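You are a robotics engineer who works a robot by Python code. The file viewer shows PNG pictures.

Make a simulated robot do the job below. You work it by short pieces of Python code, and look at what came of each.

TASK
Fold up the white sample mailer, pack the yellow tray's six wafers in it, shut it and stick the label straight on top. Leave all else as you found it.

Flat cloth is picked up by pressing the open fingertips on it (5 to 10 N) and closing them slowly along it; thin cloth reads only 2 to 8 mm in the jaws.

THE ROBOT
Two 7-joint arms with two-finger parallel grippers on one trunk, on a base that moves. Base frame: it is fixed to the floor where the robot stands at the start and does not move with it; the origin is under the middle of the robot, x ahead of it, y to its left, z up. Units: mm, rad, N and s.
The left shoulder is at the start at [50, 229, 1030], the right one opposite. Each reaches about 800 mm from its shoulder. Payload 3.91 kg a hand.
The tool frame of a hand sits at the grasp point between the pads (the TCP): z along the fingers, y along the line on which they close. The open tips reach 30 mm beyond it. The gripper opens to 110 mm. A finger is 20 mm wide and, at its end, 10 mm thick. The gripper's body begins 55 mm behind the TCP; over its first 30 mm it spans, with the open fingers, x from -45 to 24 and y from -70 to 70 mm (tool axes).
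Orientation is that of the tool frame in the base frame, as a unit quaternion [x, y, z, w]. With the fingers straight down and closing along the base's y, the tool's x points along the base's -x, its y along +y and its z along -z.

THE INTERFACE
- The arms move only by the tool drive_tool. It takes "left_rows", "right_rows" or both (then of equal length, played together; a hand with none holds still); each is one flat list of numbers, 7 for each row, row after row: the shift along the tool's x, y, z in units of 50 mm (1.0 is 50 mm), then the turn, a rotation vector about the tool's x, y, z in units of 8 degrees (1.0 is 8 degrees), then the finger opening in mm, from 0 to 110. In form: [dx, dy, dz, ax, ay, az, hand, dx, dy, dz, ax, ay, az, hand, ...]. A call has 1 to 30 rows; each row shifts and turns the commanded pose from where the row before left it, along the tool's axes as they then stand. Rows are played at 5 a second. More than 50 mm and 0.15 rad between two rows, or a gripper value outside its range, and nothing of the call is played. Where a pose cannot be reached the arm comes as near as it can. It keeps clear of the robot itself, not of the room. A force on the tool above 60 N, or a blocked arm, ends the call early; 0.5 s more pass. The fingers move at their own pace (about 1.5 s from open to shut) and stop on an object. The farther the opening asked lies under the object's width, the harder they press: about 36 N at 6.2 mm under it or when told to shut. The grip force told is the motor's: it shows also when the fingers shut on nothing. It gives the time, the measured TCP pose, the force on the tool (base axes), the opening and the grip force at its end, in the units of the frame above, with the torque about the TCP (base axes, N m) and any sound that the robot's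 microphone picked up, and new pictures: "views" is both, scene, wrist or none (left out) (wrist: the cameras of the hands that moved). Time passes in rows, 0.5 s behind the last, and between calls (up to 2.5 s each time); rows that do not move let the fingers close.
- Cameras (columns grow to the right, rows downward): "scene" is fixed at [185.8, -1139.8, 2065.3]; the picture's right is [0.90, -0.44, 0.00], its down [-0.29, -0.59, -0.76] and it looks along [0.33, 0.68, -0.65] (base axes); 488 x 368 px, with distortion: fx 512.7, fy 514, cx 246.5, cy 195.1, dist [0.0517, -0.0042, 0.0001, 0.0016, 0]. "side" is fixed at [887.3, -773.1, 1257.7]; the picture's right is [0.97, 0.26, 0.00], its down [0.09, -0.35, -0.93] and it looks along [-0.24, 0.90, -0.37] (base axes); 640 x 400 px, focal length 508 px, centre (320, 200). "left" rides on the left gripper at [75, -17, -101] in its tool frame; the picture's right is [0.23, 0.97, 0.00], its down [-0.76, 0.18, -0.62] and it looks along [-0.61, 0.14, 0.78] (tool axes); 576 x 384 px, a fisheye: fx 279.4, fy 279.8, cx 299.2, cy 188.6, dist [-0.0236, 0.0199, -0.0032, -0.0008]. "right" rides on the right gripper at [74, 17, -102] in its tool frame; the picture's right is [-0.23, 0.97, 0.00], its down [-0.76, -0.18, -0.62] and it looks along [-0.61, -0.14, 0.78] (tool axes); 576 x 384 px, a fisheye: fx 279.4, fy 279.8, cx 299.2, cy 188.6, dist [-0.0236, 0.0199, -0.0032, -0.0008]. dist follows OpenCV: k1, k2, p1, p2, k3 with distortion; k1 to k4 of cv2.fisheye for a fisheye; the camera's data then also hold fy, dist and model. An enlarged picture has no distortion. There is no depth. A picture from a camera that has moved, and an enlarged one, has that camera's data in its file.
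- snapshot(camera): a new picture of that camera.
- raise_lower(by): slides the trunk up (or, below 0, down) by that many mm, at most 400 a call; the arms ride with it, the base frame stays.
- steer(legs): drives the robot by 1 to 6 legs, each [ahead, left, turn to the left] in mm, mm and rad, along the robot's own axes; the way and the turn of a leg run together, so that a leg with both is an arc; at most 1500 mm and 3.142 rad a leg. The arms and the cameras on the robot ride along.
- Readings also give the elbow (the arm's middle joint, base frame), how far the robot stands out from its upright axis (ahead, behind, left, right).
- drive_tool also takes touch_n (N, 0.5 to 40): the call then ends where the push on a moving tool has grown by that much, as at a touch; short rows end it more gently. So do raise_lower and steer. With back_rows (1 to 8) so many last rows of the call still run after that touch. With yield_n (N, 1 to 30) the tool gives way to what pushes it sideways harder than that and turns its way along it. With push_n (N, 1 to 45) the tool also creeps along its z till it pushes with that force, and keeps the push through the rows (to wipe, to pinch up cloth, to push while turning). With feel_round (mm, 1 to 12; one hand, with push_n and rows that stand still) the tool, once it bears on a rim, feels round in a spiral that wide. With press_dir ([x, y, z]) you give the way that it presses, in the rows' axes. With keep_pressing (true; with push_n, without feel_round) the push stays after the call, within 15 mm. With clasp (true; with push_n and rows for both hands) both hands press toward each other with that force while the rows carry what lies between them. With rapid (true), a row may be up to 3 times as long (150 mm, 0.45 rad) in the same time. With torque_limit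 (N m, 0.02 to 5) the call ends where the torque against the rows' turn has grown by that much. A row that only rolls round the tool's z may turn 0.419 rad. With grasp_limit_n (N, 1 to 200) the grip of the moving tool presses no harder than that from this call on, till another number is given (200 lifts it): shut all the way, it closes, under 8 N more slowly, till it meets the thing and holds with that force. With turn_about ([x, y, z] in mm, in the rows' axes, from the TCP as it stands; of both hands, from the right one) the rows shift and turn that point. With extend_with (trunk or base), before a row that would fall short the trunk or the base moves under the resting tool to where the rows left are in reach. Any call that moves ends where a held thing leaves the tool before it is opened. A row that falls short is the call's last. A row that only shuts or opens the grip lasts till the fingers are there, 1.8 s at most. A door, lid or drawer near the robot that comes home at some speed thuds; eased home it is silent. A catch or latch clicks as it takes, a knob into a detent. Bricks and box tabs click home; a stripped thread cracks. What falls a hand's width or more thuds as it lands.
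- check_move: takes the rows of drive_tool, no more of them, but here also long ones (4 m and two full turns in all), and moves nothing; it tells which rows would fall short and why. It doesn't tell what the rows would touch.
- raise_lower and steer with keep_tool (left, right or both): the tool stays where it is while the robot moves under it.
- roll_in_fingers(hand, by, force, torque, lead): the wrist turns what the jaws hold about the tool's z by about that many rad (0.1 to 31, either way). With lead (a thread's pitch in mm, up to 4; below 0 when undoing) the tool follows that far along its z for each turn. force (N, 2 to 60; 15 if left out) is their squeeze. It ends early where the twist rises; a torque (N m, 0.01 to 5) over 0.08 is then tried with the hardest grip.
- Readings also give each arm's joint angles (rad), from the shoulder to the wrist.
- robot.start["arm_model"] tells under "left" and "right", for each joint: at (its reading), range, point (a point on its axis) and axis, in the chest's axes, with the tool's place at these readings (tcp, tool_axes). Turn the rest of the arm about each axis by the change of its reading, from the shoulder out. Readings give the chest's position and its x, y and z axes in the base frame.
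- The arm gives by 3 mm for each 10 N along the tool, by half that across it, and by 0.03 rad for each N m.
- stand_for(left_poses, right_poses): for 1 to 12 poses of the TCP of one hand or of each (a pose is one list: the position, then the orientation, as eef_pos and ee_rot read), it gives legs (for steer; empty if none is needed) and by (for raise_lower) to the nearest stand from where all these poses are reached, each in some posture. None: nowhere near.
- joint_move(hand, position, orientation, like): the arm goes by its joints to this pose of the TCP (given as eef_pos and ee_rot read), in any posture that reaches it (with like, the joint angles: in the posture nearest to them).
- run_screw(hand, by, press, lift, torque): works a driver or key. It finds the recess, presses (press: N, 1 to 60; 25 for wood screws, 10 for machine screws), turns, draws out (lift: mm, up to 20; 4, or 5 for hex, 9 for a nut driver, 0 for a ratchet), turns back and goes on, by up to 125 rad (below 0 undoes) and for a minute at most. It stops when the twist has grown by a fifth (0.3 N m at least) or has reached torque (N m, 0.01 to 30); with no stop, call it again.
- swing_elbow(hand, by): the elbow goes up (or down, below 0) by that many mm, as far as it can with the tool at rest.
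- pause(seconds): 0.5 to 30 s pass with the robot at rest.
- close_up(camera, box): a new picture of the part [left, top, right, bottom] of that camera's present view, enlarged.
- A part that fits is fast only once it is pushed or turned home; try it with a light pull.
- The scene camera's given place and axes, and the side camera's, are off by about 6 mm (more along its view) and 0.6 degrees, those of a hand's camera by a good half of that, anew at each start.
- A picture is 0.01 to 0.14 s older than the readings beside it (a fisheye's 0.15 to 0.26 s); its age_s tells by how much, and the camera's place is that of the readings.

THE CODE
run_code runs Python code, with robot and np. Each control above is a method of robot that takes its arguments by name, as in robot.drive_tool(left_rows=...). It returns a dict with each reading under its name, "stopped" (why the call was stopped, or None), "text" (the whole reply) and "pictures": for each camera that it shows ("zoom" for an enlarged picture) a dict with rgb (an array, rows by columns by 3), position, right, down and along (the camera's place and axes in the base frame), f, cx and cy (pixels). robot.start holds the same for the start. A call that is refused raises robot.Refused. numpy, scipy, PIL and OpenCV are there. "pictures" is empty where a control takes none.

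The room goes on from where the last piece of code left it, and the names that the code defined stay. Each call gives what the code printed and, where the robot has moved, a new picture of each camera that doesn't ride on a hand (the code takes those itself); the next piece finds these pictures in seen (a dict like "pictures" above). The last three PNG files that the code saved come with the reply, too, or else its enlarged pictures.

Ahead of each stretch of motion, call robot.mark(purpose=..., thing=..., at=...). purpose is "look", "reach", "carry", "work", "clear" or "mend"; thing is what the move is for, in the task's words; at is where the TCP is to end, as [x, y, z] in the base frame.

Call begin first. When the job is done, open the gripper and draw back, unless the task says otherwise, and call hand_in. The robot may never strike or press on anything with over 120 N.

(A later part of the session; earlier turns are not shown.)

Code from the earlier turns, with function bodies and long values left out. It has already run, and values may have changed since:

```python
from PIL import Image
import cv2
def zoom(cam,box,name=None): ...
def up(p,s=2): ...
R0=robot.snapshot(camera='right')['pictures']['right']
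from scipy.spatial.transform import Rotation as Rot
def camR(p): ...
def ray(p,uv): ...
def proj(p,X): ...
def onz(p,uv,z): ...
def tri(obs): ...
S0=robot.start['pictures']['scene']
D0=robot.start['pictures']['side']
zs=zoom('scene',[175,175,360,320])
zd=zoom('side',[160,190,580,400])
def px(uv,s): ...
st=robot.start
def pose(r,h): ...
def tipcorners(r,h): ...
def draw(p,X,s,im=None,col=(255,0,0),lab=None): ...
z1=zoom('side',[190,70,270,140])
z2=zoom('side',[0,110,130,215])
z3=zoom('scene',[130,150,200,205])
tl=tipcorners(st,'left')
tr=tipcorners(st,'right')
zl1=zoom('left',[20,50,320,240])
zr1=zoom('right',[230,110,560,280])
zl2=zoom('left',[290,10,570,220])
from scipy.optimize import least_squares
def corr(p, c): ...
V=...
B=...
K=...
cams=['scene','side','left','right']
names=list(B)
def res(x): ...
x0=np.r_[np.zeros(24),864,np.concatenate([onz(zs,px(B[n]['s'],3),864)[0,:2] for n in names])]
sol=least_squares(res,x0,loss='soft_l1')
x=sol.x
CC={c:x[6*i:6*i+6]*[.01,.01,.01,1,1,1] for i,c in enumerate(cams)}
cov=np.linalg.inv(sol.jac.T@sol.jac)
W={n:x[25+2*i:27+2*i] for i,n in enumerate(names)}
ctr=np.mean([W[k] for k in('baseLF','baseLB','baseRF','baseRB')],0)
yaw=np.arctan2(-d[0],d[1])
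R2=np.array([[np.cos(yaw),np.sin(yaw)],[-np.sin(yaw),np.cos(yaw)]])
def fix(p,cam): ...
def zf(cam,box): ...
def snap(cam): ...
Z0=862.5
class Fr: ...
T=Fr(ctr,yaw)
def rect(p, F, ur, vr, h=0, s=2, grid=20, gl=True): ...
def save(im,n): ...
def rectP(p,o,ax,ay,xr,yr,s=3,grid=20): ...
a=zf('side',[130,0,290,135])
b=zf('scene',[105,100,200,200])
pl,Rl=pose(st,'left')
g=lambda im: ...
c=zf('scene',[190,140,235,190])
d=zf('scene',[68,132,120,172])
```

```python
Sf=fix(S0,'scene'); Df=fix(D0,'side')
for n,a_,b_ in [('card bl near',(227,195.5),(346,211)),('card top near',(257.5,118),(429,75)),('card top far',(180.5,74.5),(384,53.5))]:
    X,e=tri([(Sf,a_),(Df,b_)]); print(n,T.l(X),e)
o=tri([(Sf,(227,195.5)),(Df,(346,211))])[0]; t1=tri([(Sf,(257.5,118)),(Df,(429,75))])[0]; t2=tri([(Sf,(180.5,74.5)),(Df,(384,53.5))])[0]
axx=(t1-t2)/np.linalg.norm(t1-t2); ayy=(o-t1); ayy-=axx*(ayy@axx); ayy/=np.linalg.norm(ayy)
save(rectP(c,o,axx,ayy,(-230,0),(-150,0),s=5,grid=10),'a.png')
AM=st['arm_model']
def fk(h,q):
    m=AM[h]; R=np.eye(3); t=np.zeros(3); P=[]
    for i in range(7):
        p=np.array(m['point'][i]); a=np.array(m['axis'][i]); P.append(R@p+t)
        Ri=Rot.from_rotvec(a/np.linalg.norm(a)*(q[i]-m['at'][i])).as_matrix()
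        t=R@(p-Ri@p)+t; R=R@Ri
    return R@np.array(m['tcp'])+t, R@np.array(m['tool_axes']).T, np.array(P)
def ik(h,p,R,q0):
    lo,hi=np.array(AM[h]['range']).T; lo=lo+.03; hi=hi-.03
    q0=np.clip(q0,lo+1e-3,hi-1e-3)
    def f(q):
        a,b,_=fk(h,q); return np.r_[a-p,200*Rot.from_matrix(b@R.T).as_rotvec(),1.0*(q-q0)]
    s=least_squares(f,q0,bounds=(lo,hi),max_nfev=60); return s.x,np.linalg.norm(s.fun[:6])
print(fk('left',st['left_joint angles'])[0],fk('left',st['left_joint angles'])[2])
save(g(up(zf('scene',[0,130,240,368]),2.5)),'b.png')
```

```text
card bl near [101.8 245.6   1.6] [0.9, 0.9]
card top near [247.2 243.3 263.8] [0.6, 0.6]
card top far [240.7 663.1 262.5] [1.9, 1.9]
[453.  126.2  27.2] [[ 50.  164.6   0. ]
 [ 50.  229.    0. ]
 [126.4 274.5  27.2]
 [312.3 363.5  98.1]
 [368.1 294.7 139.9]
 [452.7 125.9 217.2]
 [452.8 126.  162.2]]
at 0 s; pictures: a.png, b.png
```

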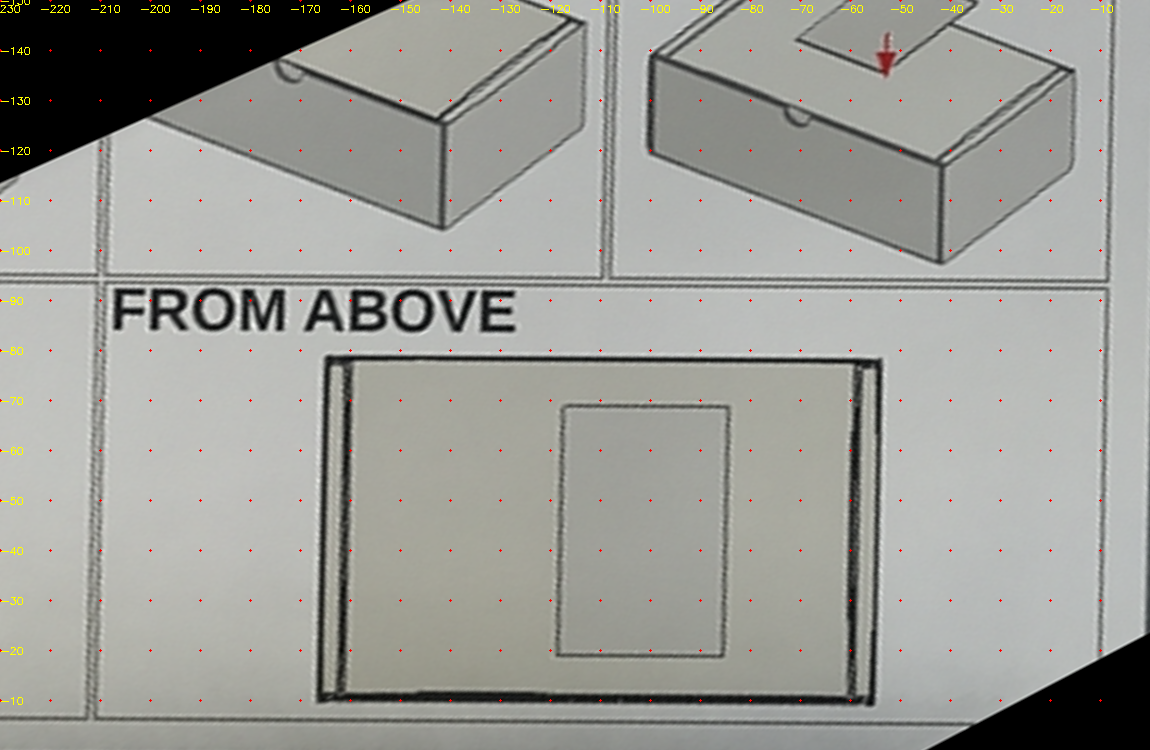

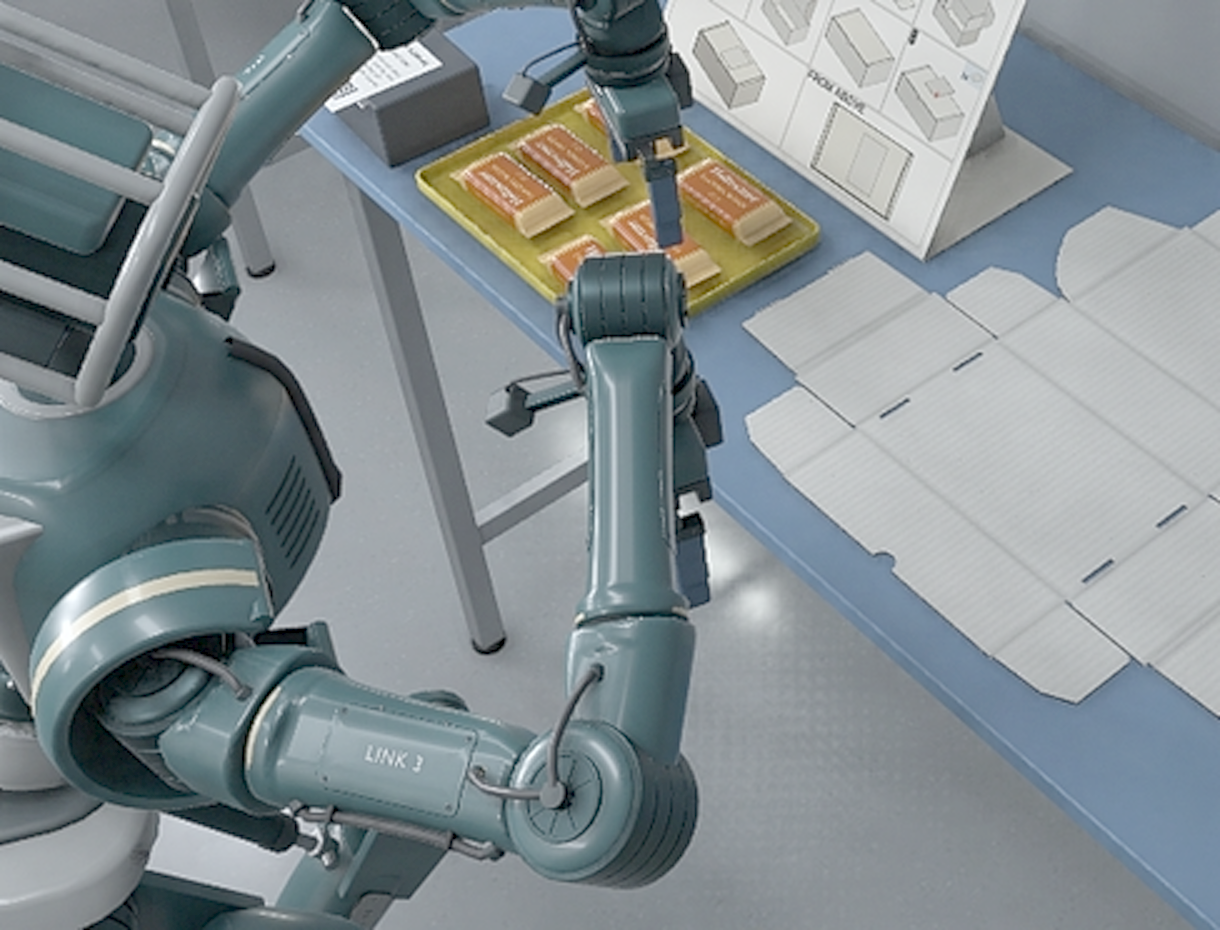

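```python
def ony(p,uv,y):
    d=ray(p,uv)[0]; return p['position']+d*(y-p['position'][1])/d[1]
for n,uv,y in [('chest',(66,160),0),('chest low',(45,205),0),('waist',(42,230),0),('knee L',(145,345),100),('knee R',(60,395),-100)]:
    print(n,ony(Df,uv,y))
zz=zf('scene',[0,130,240,368]); print('chest',ony(zz,px((340,490),2.5),0),ony(zz,px((300,390),2.5),0))
RD=Rot.from_quat([0,1,0,0])   # fingers down, camera toward the robot
def ori(zdir,xhint):
    z=np.array(zdir,float); z/=np.linalg.norm(z); x=np.array(xhint,float); x-=z*(x@z); x/=np.linalg.norm(x)
    return Rot.from_matrix(np.c_[x,np.cross(z,x),z])
def Ru(a): return Rot.from_euler('x',a,degrees=True)
def Rv(a): return Rot.from_euler('y',a,degrees=True)
def Rh(a): return Rot.from_euler('z',a,degrees=True)
def reach(h,tip,R,ub,vb,zc,q0=None):
    p=np.array(tip)-R.apply([0,0,30])-[ub,vb,zc-Z0]
    q,e=ik(h,p,R.as_matrix(),np.array(AM[h]['at']) if q0 is None else q0); return np.round(q,2).tolist(),round(e,1)
tests=[('right',(-160,-60,0),Rh(90)*RD),('right',(-160,-60,0),Rh(-90)*RD),('right',(118,-200,0),RD),('right',(125,-120,0),ori((0,.8,-.6),(1,0,0))),('right',(125,-120,0),ori((0,.8,-.6),(-1,0,0))),('right',(0,-295,0),RD),('left',(0,40,0),RD),('left',(0,40,0),Rv(-30)*RD),('left',(0,295,0),RD),('right',(90,-100,230),Rv(-30)*RD)]
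for ub,zc in[(-470,1130),(-430,1130),(-430,1200)]:
    print(ub,zc)
    for h,t_,R in tests: print('  ',h,t_,reach(h,t_,R,ub,0,zc))
```

```text
chest [180.    0.  971.9]
chest low [107.8   0.  872. ]
waist [ 86.3   0.  814. ]
knee L [212.8 100.  476.2]
knee R [ 139.8 -100.   483.3]
chest [163.4   0.  940.1] [ 158.4    0.  1047.7]
-470 1130
   right (-160, -60, 0) ([1.8, 0.42, -1.96, 2.2, -1.58, 1.21, -2.97], np.float64(1.5))
   right (-160, -60, 0) ([1.26, 0.49, -1.45, 2.2, -1.81, 1.71, 0.1], np.float64(0.0))
   right (118, -200, 0) ([1.47, 0.49, -1.55, 1.1, -1.64, 1.51, -2.53], np.float64(0.0))
   right (125, -120, 0) ([1.4, 0.1, -2.54, 0.06, -2.83, -1.6, -2.97], np.float64(89.3))
   right (125, -120, 0) ([1.07, 0.49, -0.93, 0.91, -1.24, 1.35, -2.97], np.float64(0.0))
   right (0, -295, 0) ([1.41, 1.0, -1.51, 1.72, -1.67, 1.51, -2.42], np.float64(0.0))
   left (0, 40, 0) ([1.48, 0.34, -1.61, 1.55, -1.65, 1.51, -1.92], np.float64(0.0))
   left (0, 40, 0) ([1.43, 0.42, -1.68, 1.97, -2.28, 1.48, -1.52], np.float64(0.0))
   left (0, 295, 0) ([1.49, 1.0, -1.61, 1.72, -1.63, 1.47, -2.41], np.float64(0.0))
   right (90, -100, 230) ([1.82, 0.5, -1.42, 1.63, -1.81, 1.6, -2.03], np.float64(0.0))
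-430 1130
   right (-160, -60, 0) ([1.43, 0.48, -1.63, 2.32, -1.75, 1.57, -2.87], np.float64(0.0))
   right (-160, -60, 0) ([1.21, 0.47, -1.44, 2.32, -1.83, 1.75, 0.23], np.float64(0.0))
   right (118, -200, 0) ([1.45, 0.6, -1.53, 1.35, -1.66, 1.52, -2.4], np.float64(0.0))
   right (125, -120, 0) ([1.38, 0.11, -2.54, 0.06, -2.83, -1.69, -2.97], np.float64(105.6))
   right (125, -120, 0) ([1.04, 0.66, -1.08, 1.19, -1.12, 1.22, -2.89], np.float64(0.0))
   right (0, -295, 0) ([1.4, 1.1, -1.51, 1.89, -1.68, 1.51, -2.34], np.float64(0.0))
   left (0, 40, 0) ([1.47, 0.39, -1.6, 1.73, -1.67, 1.52, -1.8], np.float64(0.0))
   left (0, 40, 0) ([1.42, 0.42, -1.69, 2.1, -2.3, 1.56, -1.42], np.float64(0.0))
   left (0, 295, 0) ([1.49, 1.1, -1.62, 1.9, -1.65, 1.46, -2.34], np.float64(0.0))
   right (90, -100, 230) ([1.82, 0.55, -1.38, 1.79, -1.79, 1.66, -1.93], np.float64(0.0))
-430 1200
   right (-160, -60, 0) ([1.34, 0.47, -1.81, 2.24, -1.95, 1.44, -2.89], np.float64(0.0))
   right (-160, -60, 0) ([0.96, 0.49, -1.46, 2.24, -2.11, 1.75, 0.1], np.float64(0.0))
   right (118, -200, 0) ([1.35, 0.57, -1.58, 1.28, -1.72, 1.39, -2.42], np.float64(0.0))
   right (125, -120, 0) ([1.27, 0.1, -2.54, 0.06, -2.83, -1.56, -2.97], np.float64(112.8))
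   right (125, -120, 0) ([0.75, 0.43, -0.57, 1.06, -1.56, 1.41, -2.97], np.float64(2.6))
   right (0, -295, 0) ([1.29, 1.06, -1.59, 1.83, -1.78, 1.35, -2.35], np.float64(0.0))
   left (0, 40, 0) ([1.36, 0.37, -1.68, 1.66, -1.79, 1.41, -1.82], np.float64(0.0))
   left (0, 40, 0) ([1.28, 0.41, -1.78, 2.01, -2.48, 1.47, -1.4], np.float64(0.0))
   left (0, 295, 0) ([1.37, 1.06, -1.7, 1.83, -1.75, 1.31, -2.34], np.float64(0.0))
   right (90, -100, 230) ([1.69, 0.58, -1.44, 1.88, -1.92, 1.58, -1.86], np.float64(0.0))
at 0 s; pictures: 027_zoom.png
```

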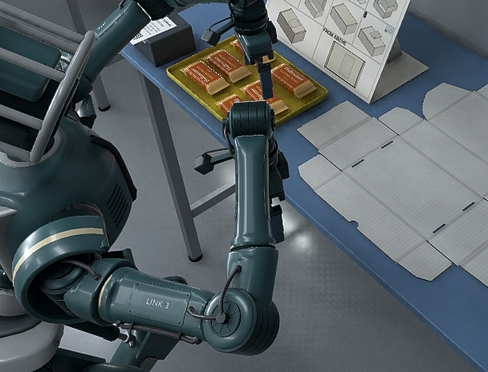

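```python
Rf=fix(R0,'right')
print('green edge',T.l(onz(Rf,[(2,112),(60,190),(128,252)],860)))
from scipy.spatial.transform import Slerp
from scipy.interpolate import PchipInterpolator
# ---- clearance model: oriented boxes (centre, R matrix, half sizes)
def hand_boxes(h,p,R,w):
    M=R.as_matrix(); s=-1 if h=='left' else 1
    L=[('f+',(0,w/2+5,15),(10,5,15)),('f-',(0,-w/2-5,15),(10,5,15)),
       ('F+',(0,w/2+7.5,-27),(12,7.5,27)),('F-',(0,-w/2-7.5,-27),(12,7.5,27)),
       ('body',(0,0,-77),(24,max(60,w/2+15),22)),('motor',(-34,0,-76),(11,25,21)),
       ('wrist',(0,0,-130),(39,39,31)),('knuckle',(0,0,-193),(42,42,38)),('arm',(52,10*s,-122),(22,14,10)),('cam',(83,18*s,-110),(22,22,20))]
    return [(n,p+M@np.array(c,float),M,np.array(e,float)) for n,c,e in L]
def sat(a,b):
    _,ca,A,ea=a; _,cb,Bm,eb=b; d=cb-ca
    ax=np.vstack([A.T,Bm.T,np.cross(A.T[:,None],Bm.T[None]).reshape(-1,3)]); n=np.linalg.norm(ax,axis=1); ax=ax[n>1e-6]/n[n>1e-6,None]
    return float(np.max(np.abs(ax@d)-np.abs(ax@A)@ea-np.abs(ax@Bm)@eb))
def H(R=None,t=(0,0,0)):
    M=np.eye(4); M[:3,3]=t
    if R is not None: M[:3,:3]=R.as_matrix()
    return M
def panels(a):
    # angles in degrees; frames in the box frame, mid-plane h=-1.5
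    g_=lambda k:a.get(k,0); P={}; b=H(None,(0,0,-1.5))
    def child(par,o,dirdeg,ang): return par@H(None,o)@H(Rh(dirdeg))@H(Rv(-ang))
    P['base']=(b,[(-77.5,-126.5),(77.5,-126.5),(77.5,126.5),(-77.5,126.5)])
    ear=lambda s:[(0,3.5*s),(70,3.5*s),(73.5,7*s),(73.5,61*s),(48.5,74*s),(0,77*s)]
    for n,dd,sg in(('front',180,-1),('back',0,1)):
        f=child(b,(77.5*sg,0,0),dd,g_(n)); P[n]=(f,[(0,-123.5),(79,-123.5),(79,123.5),(0,123.5)])
        for s,side in((1,'L'),(-1,'R')):
            y=s*sg; P['ear'+side+n[0].upper()]=(child(f,(0,123.5*y,0),90*y,g_('ear'+side+n[0].upper())),ear(-y))
    l=child(P['back'][0],(79,0,0),0,g_('lid')); P['lid']=(l,[(0,-114),(151,-114),(151,114),(0,114)])
    P['tuck']=(child(l,(151,0,0),0,g_('tuck')),[(0,-111),(55,-111),(69,-105),(75,-91),(75,91),(69,105),(55,111),(0,111)])
    for s,side in((1,'L'),(-1,'R')):
        P['flap'+side]=(child(l,(0,114*s,0),90*s,g_('flap'+side)),[(x_,-s*y_) for x_,y_ in[(0,3),(13,5),(26,10),(40,22),(56,42),(72,68),(72,121),(0,146)]])
        o_=child(b,(0,126.5*s,0),90*s,g_('out'+side)); P['out'+side]=(o_,[(0,-79),(79.5,-79),(79.5,79),(0,79)])
        t_=child(o_,(79.5,0,0),0,g_('top'+side)); P['top'+side]=(t_,[(0,-75),(6.5,-75),(6.5,75),(0,75)])
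        P['in'+side]=(child(t_,(6.5,0,0),0,g_('in'+side)),[(0,-75),(77.5,-72),(77.5,72),(0,75)])
    return P
def panel_boxes(a):
    out=[]
    for n,(M,pl_) in panels(a).items():
        q=np.array(pl_,float); rs=[(q.min(0),q.max(0))]
        if n.startswith('flap'):
            s=np.sign(q[:,1].sum()); rs=[(np.array([x0_,min(s*y0,s*y1)]),np.array([x1_,max(s*y0,s*y1)])) for x0_,x1_,y0,y1 in[(0,26,5,143),(26,48,19,134),(48,60,39,128),(60,72,57,123)]]
        for lo,hi in rs: out.append((n,(M@np.r_[(lo+hi)/2,0,1])[:3],M[:3,:3],np.r_[(hi-lo)/2,1.5]))
    return out
cR=Rv(29).as_matrix()
ENV=[('table',np.array([107,232,-18.]),np.eye(3),np.array([307,628,15.])),('card',np.array([174,455,132.]),cR,np.array([3,212,152.])),('cardback',np.array([235,455,70.]),np.eye(3),np.array([55,212,70.])),('tray',np.array([-58,507,10.]),np.eye(3),np.array([122,173,13.]))]
def clear(A,Bx,skip=()):
    r=[(round(sat(a,b),1),a[0],b[0]) for a in A for b in Bx if (a[0][0],b[0]) not in skip and np.linalg.norm(a[1]-b[1])<np.linalg.norm(a[3])+np.linalg.norm(b[3])+60]
    return sorted(r)
def overlay(p,F,a,s=2,im=None,only=None,col=(255,0,0),off=0):
    if im is None: im=up(p,s).copy()
    for n,(M,pl_) in panels(a).items():
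        if only and n not in only: continue
        q=np.array(pl_+[pl_[0]],float); q=np.vstack([np.linspace(q[i],q[i+1],6) for i in range(len(q)-1)])
        X=F.w((M@np.c_[q,np.full(len(q),off),np.ones(len(q))].T).T[:,:3])
        uv=(proj(p,X)+.5)*s-.5
        if np.abs(uv).max()<2e4: cv2.polylines(im,[np.round(uv*8).astype(np.int32)],False,col,1,cv2.LINE_AA,3)
    return im
save(overlay(fix(zd,'side'),T,{},2,off=1.5),'a.png')
d_=T.w((-450,0,0))[:2]; th=T.yaw
Vm=np.array([[np.sin(th)/th,-(1-np.cos(th))/th],[(1-np.cos(th))/th,np.sin(th)/th]]); leg=np.linalg.solve(Vm,d_); print(d_,leg)
```

```text
green edge [[-594.8 -390.7   -2.5]
 [-415.6 -413.6   -2.5]
 [-238.5 -415.6   -2.5]]
[ 249.7 -265.9] [ 205.5 -303.3]
at 0 s; pictures: a.png
```

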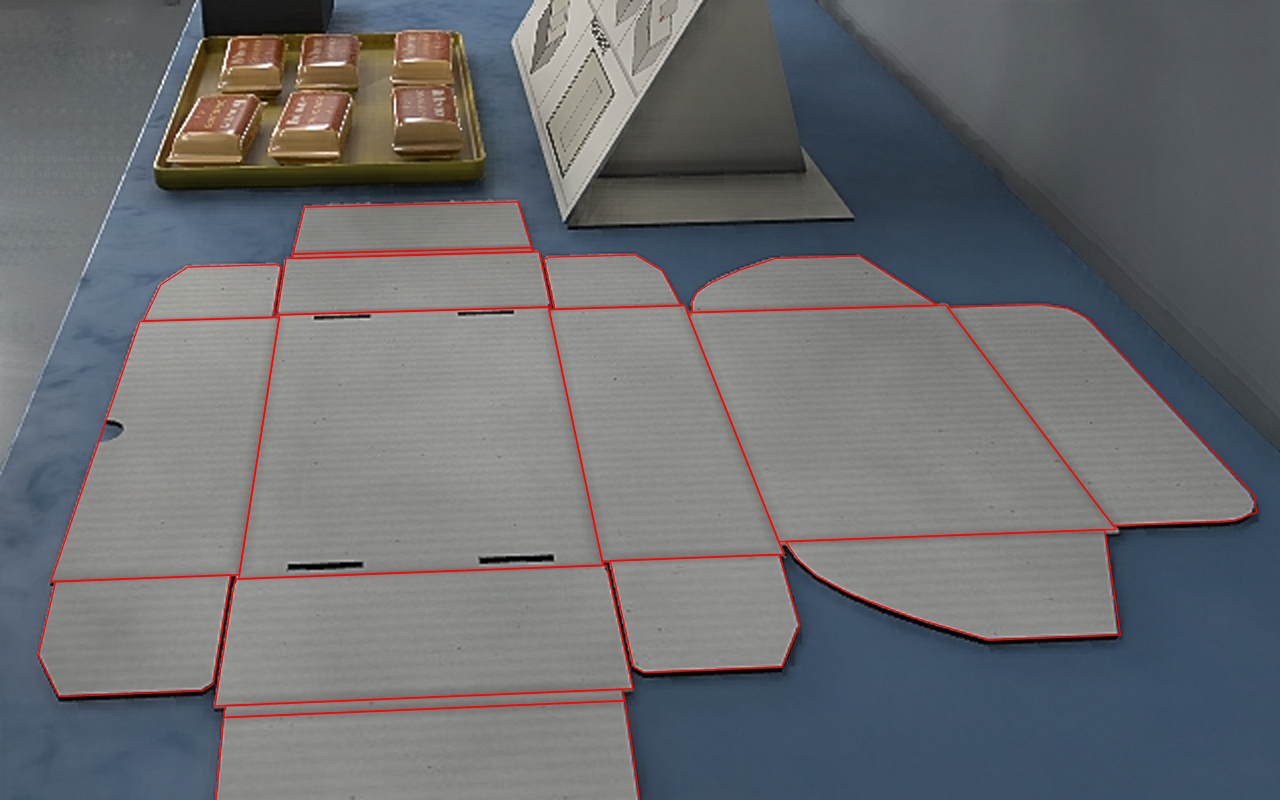

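```python
a=zf('right',[0,20,270,340]); b=zf('left',[0,0,150,200])
save(g(up(a,2)),'a.png'); save(g(up(b,2)),'b.png')
print('feet',T.l(onz(Rf,[(242,102),(212,97),(148,149)],0)), T.l(onz(fix(zl1,'left'),[px((770,828),2.5),px((508,873),2.5)],0)))
```

```text
feet [[-152.8 -370.6 -862.5]
 [-249.4 -468.4 -862.5]
 [-244.8 -943.5 -862.5]] [[-241.8 -468.4 -862.5]
 [-225.  -934.4 -862.5]]
at 0 s; pictures: a.png, b.png
```

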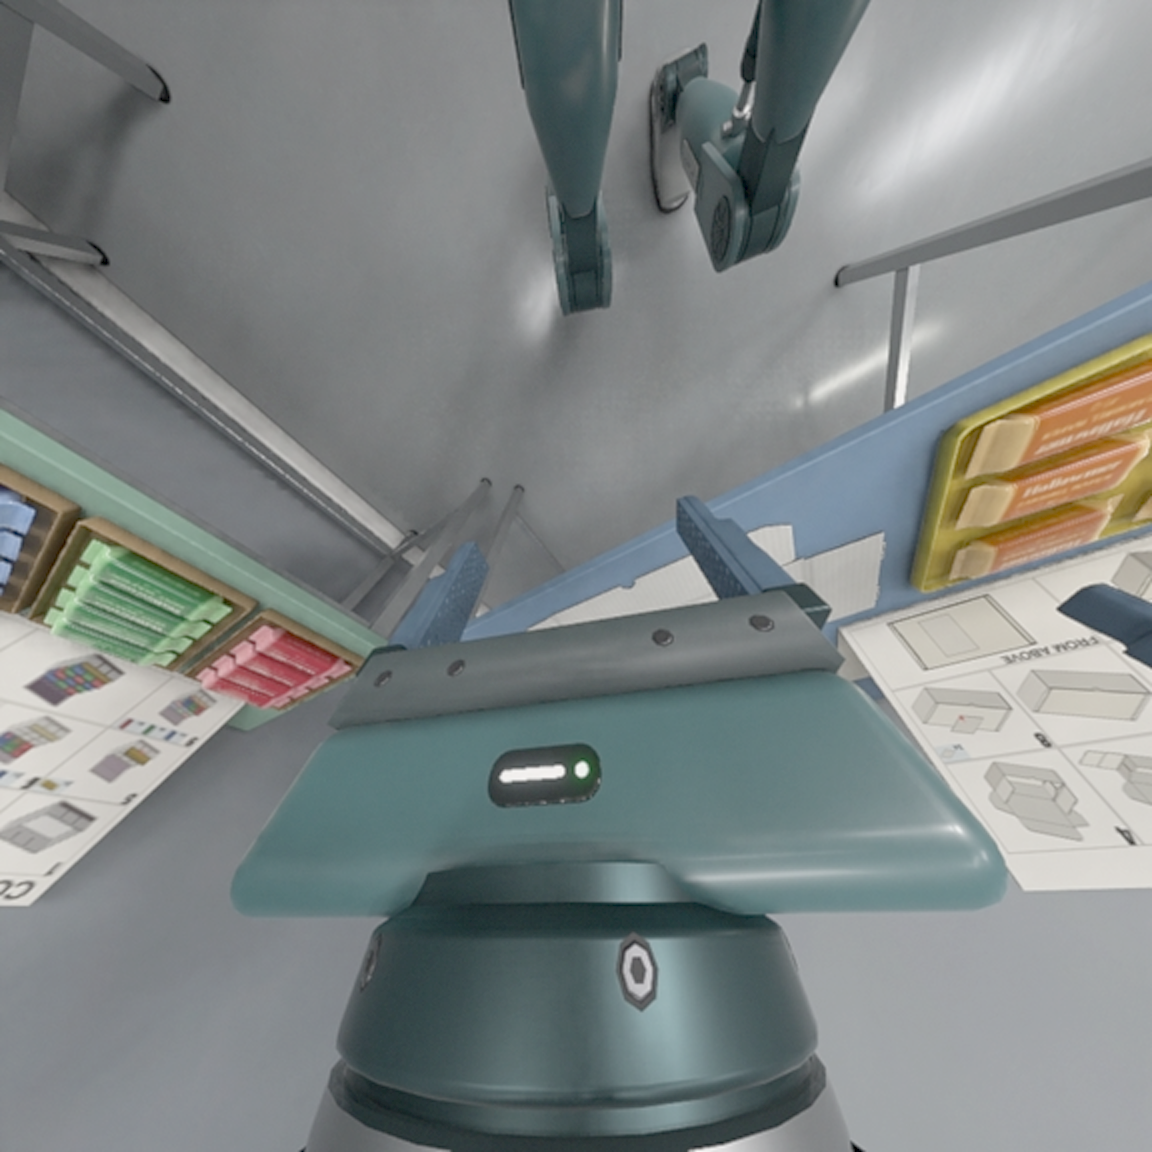

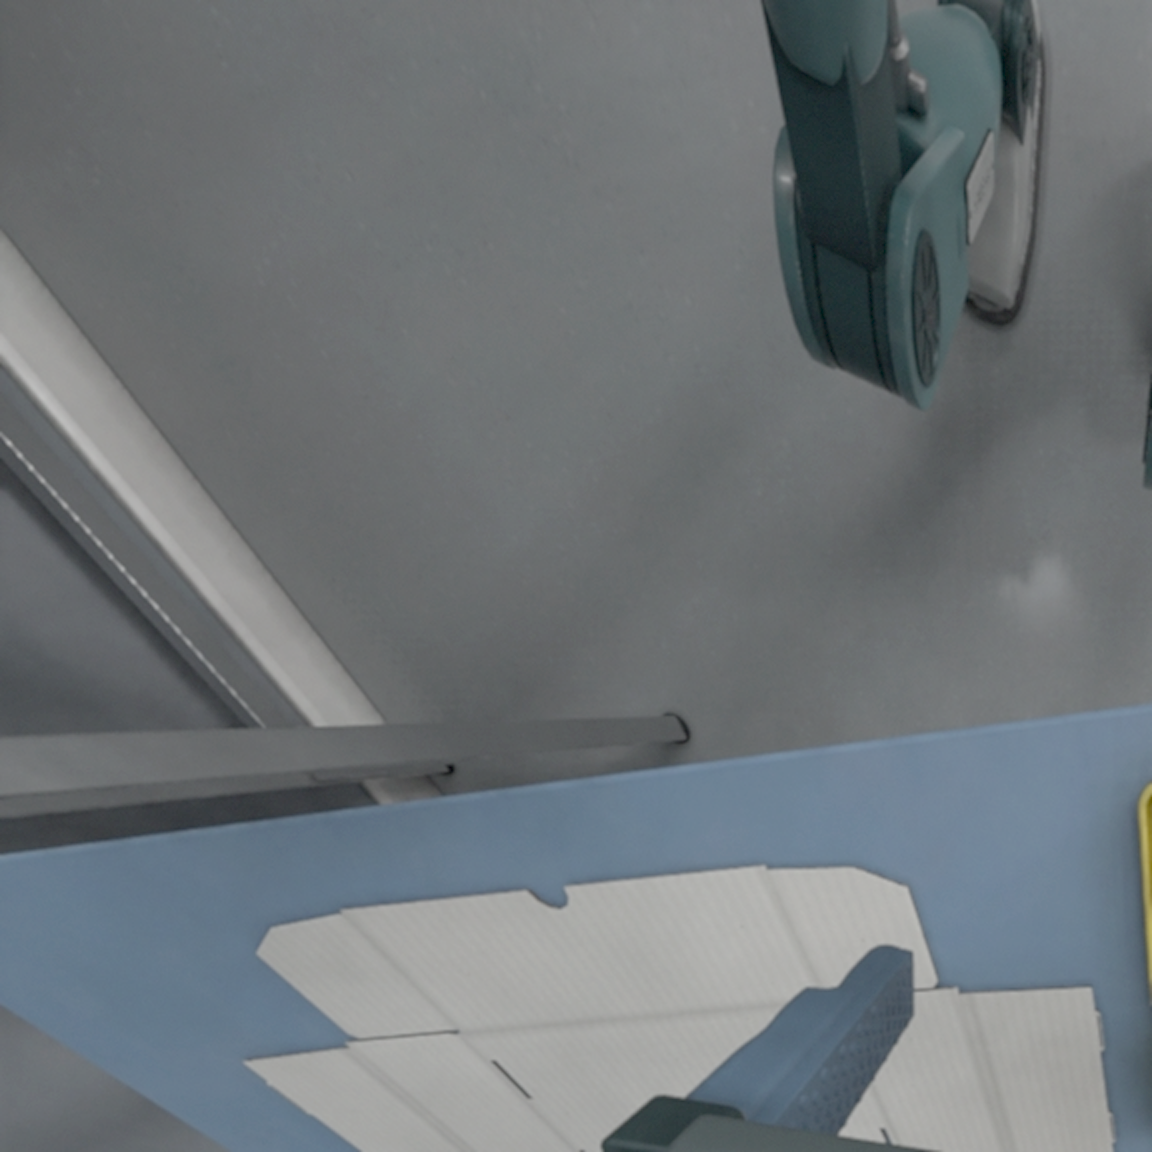

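```python
print('green card foot',T.l(onz(a,[px((2,612),2),px((243,703),2)],860)),'top',T.l(onz(a,[px((30,905),2)],1124)),'trays',T.l(onz(a,[px((92,520),2),px((272,610),2)],900)))
def show(r,keys=('left','right')):
    global last
    last=r
    print('t',r['time_s'],'stopped:',r['stopped'])
    for h in keys:
        p,R=pose(r,h); tip=p+R.apply([0,0,30]); Rl=T.R.inv()*R
        print(h,'tip',BX.l(tip),'z',np.round((BX.R.inv()*R).apply([0,0,1]),2).tolist(),'x',np.round((BX.R.inv()*R).apply([1,0,0]),2).tolist(),'F',BX.R.inv().apply(r[h+'_contact_force']),'w',r[h+'_grip_width'],r[h+'_finger_force'],'elb',T.l(r[h+'_elbow']),'q',np.round(r[h+'_joint angles'],2).tolist())
    ex=[l for l in r['text'].split('\n') if not any(l.startswith(k) for k in('left_','right_','time_s','chest','stands','trunk t','robot x'))]
    if ex: print(ex)
BX=Fr(ctr,yaw)
d_=T.w((-450,30,0))[:2]; leg=np.linalg.solve(Vm,d_); print(d_,leg)
robot.mark(purpose='reach',thing='white sample mailer',at=T.w((0,156,196)).round().tolist())
r=robot.raise_lower(by=130,keep_tool='both'); show(r)
r=robot.steer(legs=[[float(leg[0]),float(leg[1]),float(th)]]); show(r)
print(r['robot x, y, heading'],T.l(r['chest position']),r['stands out'])
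```

```text
green card foot [[-582.7 -813.4   -2.5]
 [-272.7 -836.5   -2.5]] top [[ -194.4 -1611.9   261.5]] trays [[-532.5 -403.9   37.5]
 [-381.  -394.5   37.5]]
[ 240.4 -237.4] [ 200.7 -273.5]
t 2.7 stopped: None
left tip [-134.5  309.3  165.3] z [0.0, 0.0, -1.0] x [-0.95, 0.31, 0.0] F [-0.8  0.2 -0.4] w 110.2 0.1 elb [-185.1  600.2  331.8] q [1.7, 0.6, -1.46, 1.74, -1.44, 1.73, -1.99]
right tip [-325.5   21.   142.9] z [-0.0, 0.0, -1.0] x [-0.95, 0.31, 0.0] F [0.3 0.4 0. ] w 110.1 0.0 elb [-524.7 -197.   302.7] q [1.57, 0.98, -1.33, 2.18, -1.43, 1.77, -1.93]
t 5.7 stopped: None
left tip [  4.  160.  164.9] z [-0.0, 0.0, -1.0] x [-1.0, 0.0, 0.0] F [-0.2  0.3 -0.1] w 110.2 0.0 elb [-134.3  421.6  335.5] q [1.7, 0.6, -1.46, 1.74, -1.44, 1.74, -1.99]
right tip [ -90.  -174.3  144.3] z [0.0, 0.0, -1.0] x [-1.0, 0.0, 0.0] F [-0.6  1.1 -0.2] w 110.1 0.1 elb [-212.  -442.   301.9] q [1.57, 0.98, -1.33, 2.17, -1.43, 1.77, -1.93]
[235.6, -233.1, 0.311] [-450.    33.6  297.9] [498.0, 295.0, 451.0, 538.0]
at 6 s; pictures: scene, side
```

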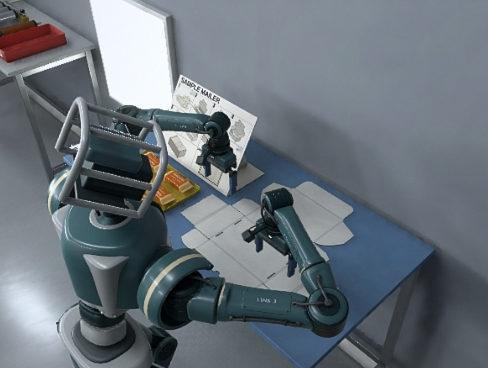

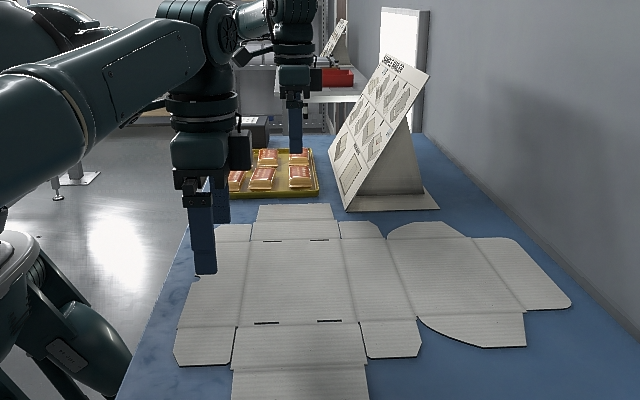

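```python
a=zf('left',[90,20,450,260]); b=zf('right',[200,40,560,280])
save(overlay(a,BX,{},2.4,off=1.5),'a.png'); save(overlay(b,BX,{},2.4,off=1.5),'b.png')
c1=zf('side',[170,130,330,290]); t2=tipcorners(last,'right'); t3=tipcorners(last,'left')
save(draw(c1,list(t2.values())+list(t3.values()),2),'c.png')
```

```text
at 6 s; pictures: a.png, b.png, c.png
```

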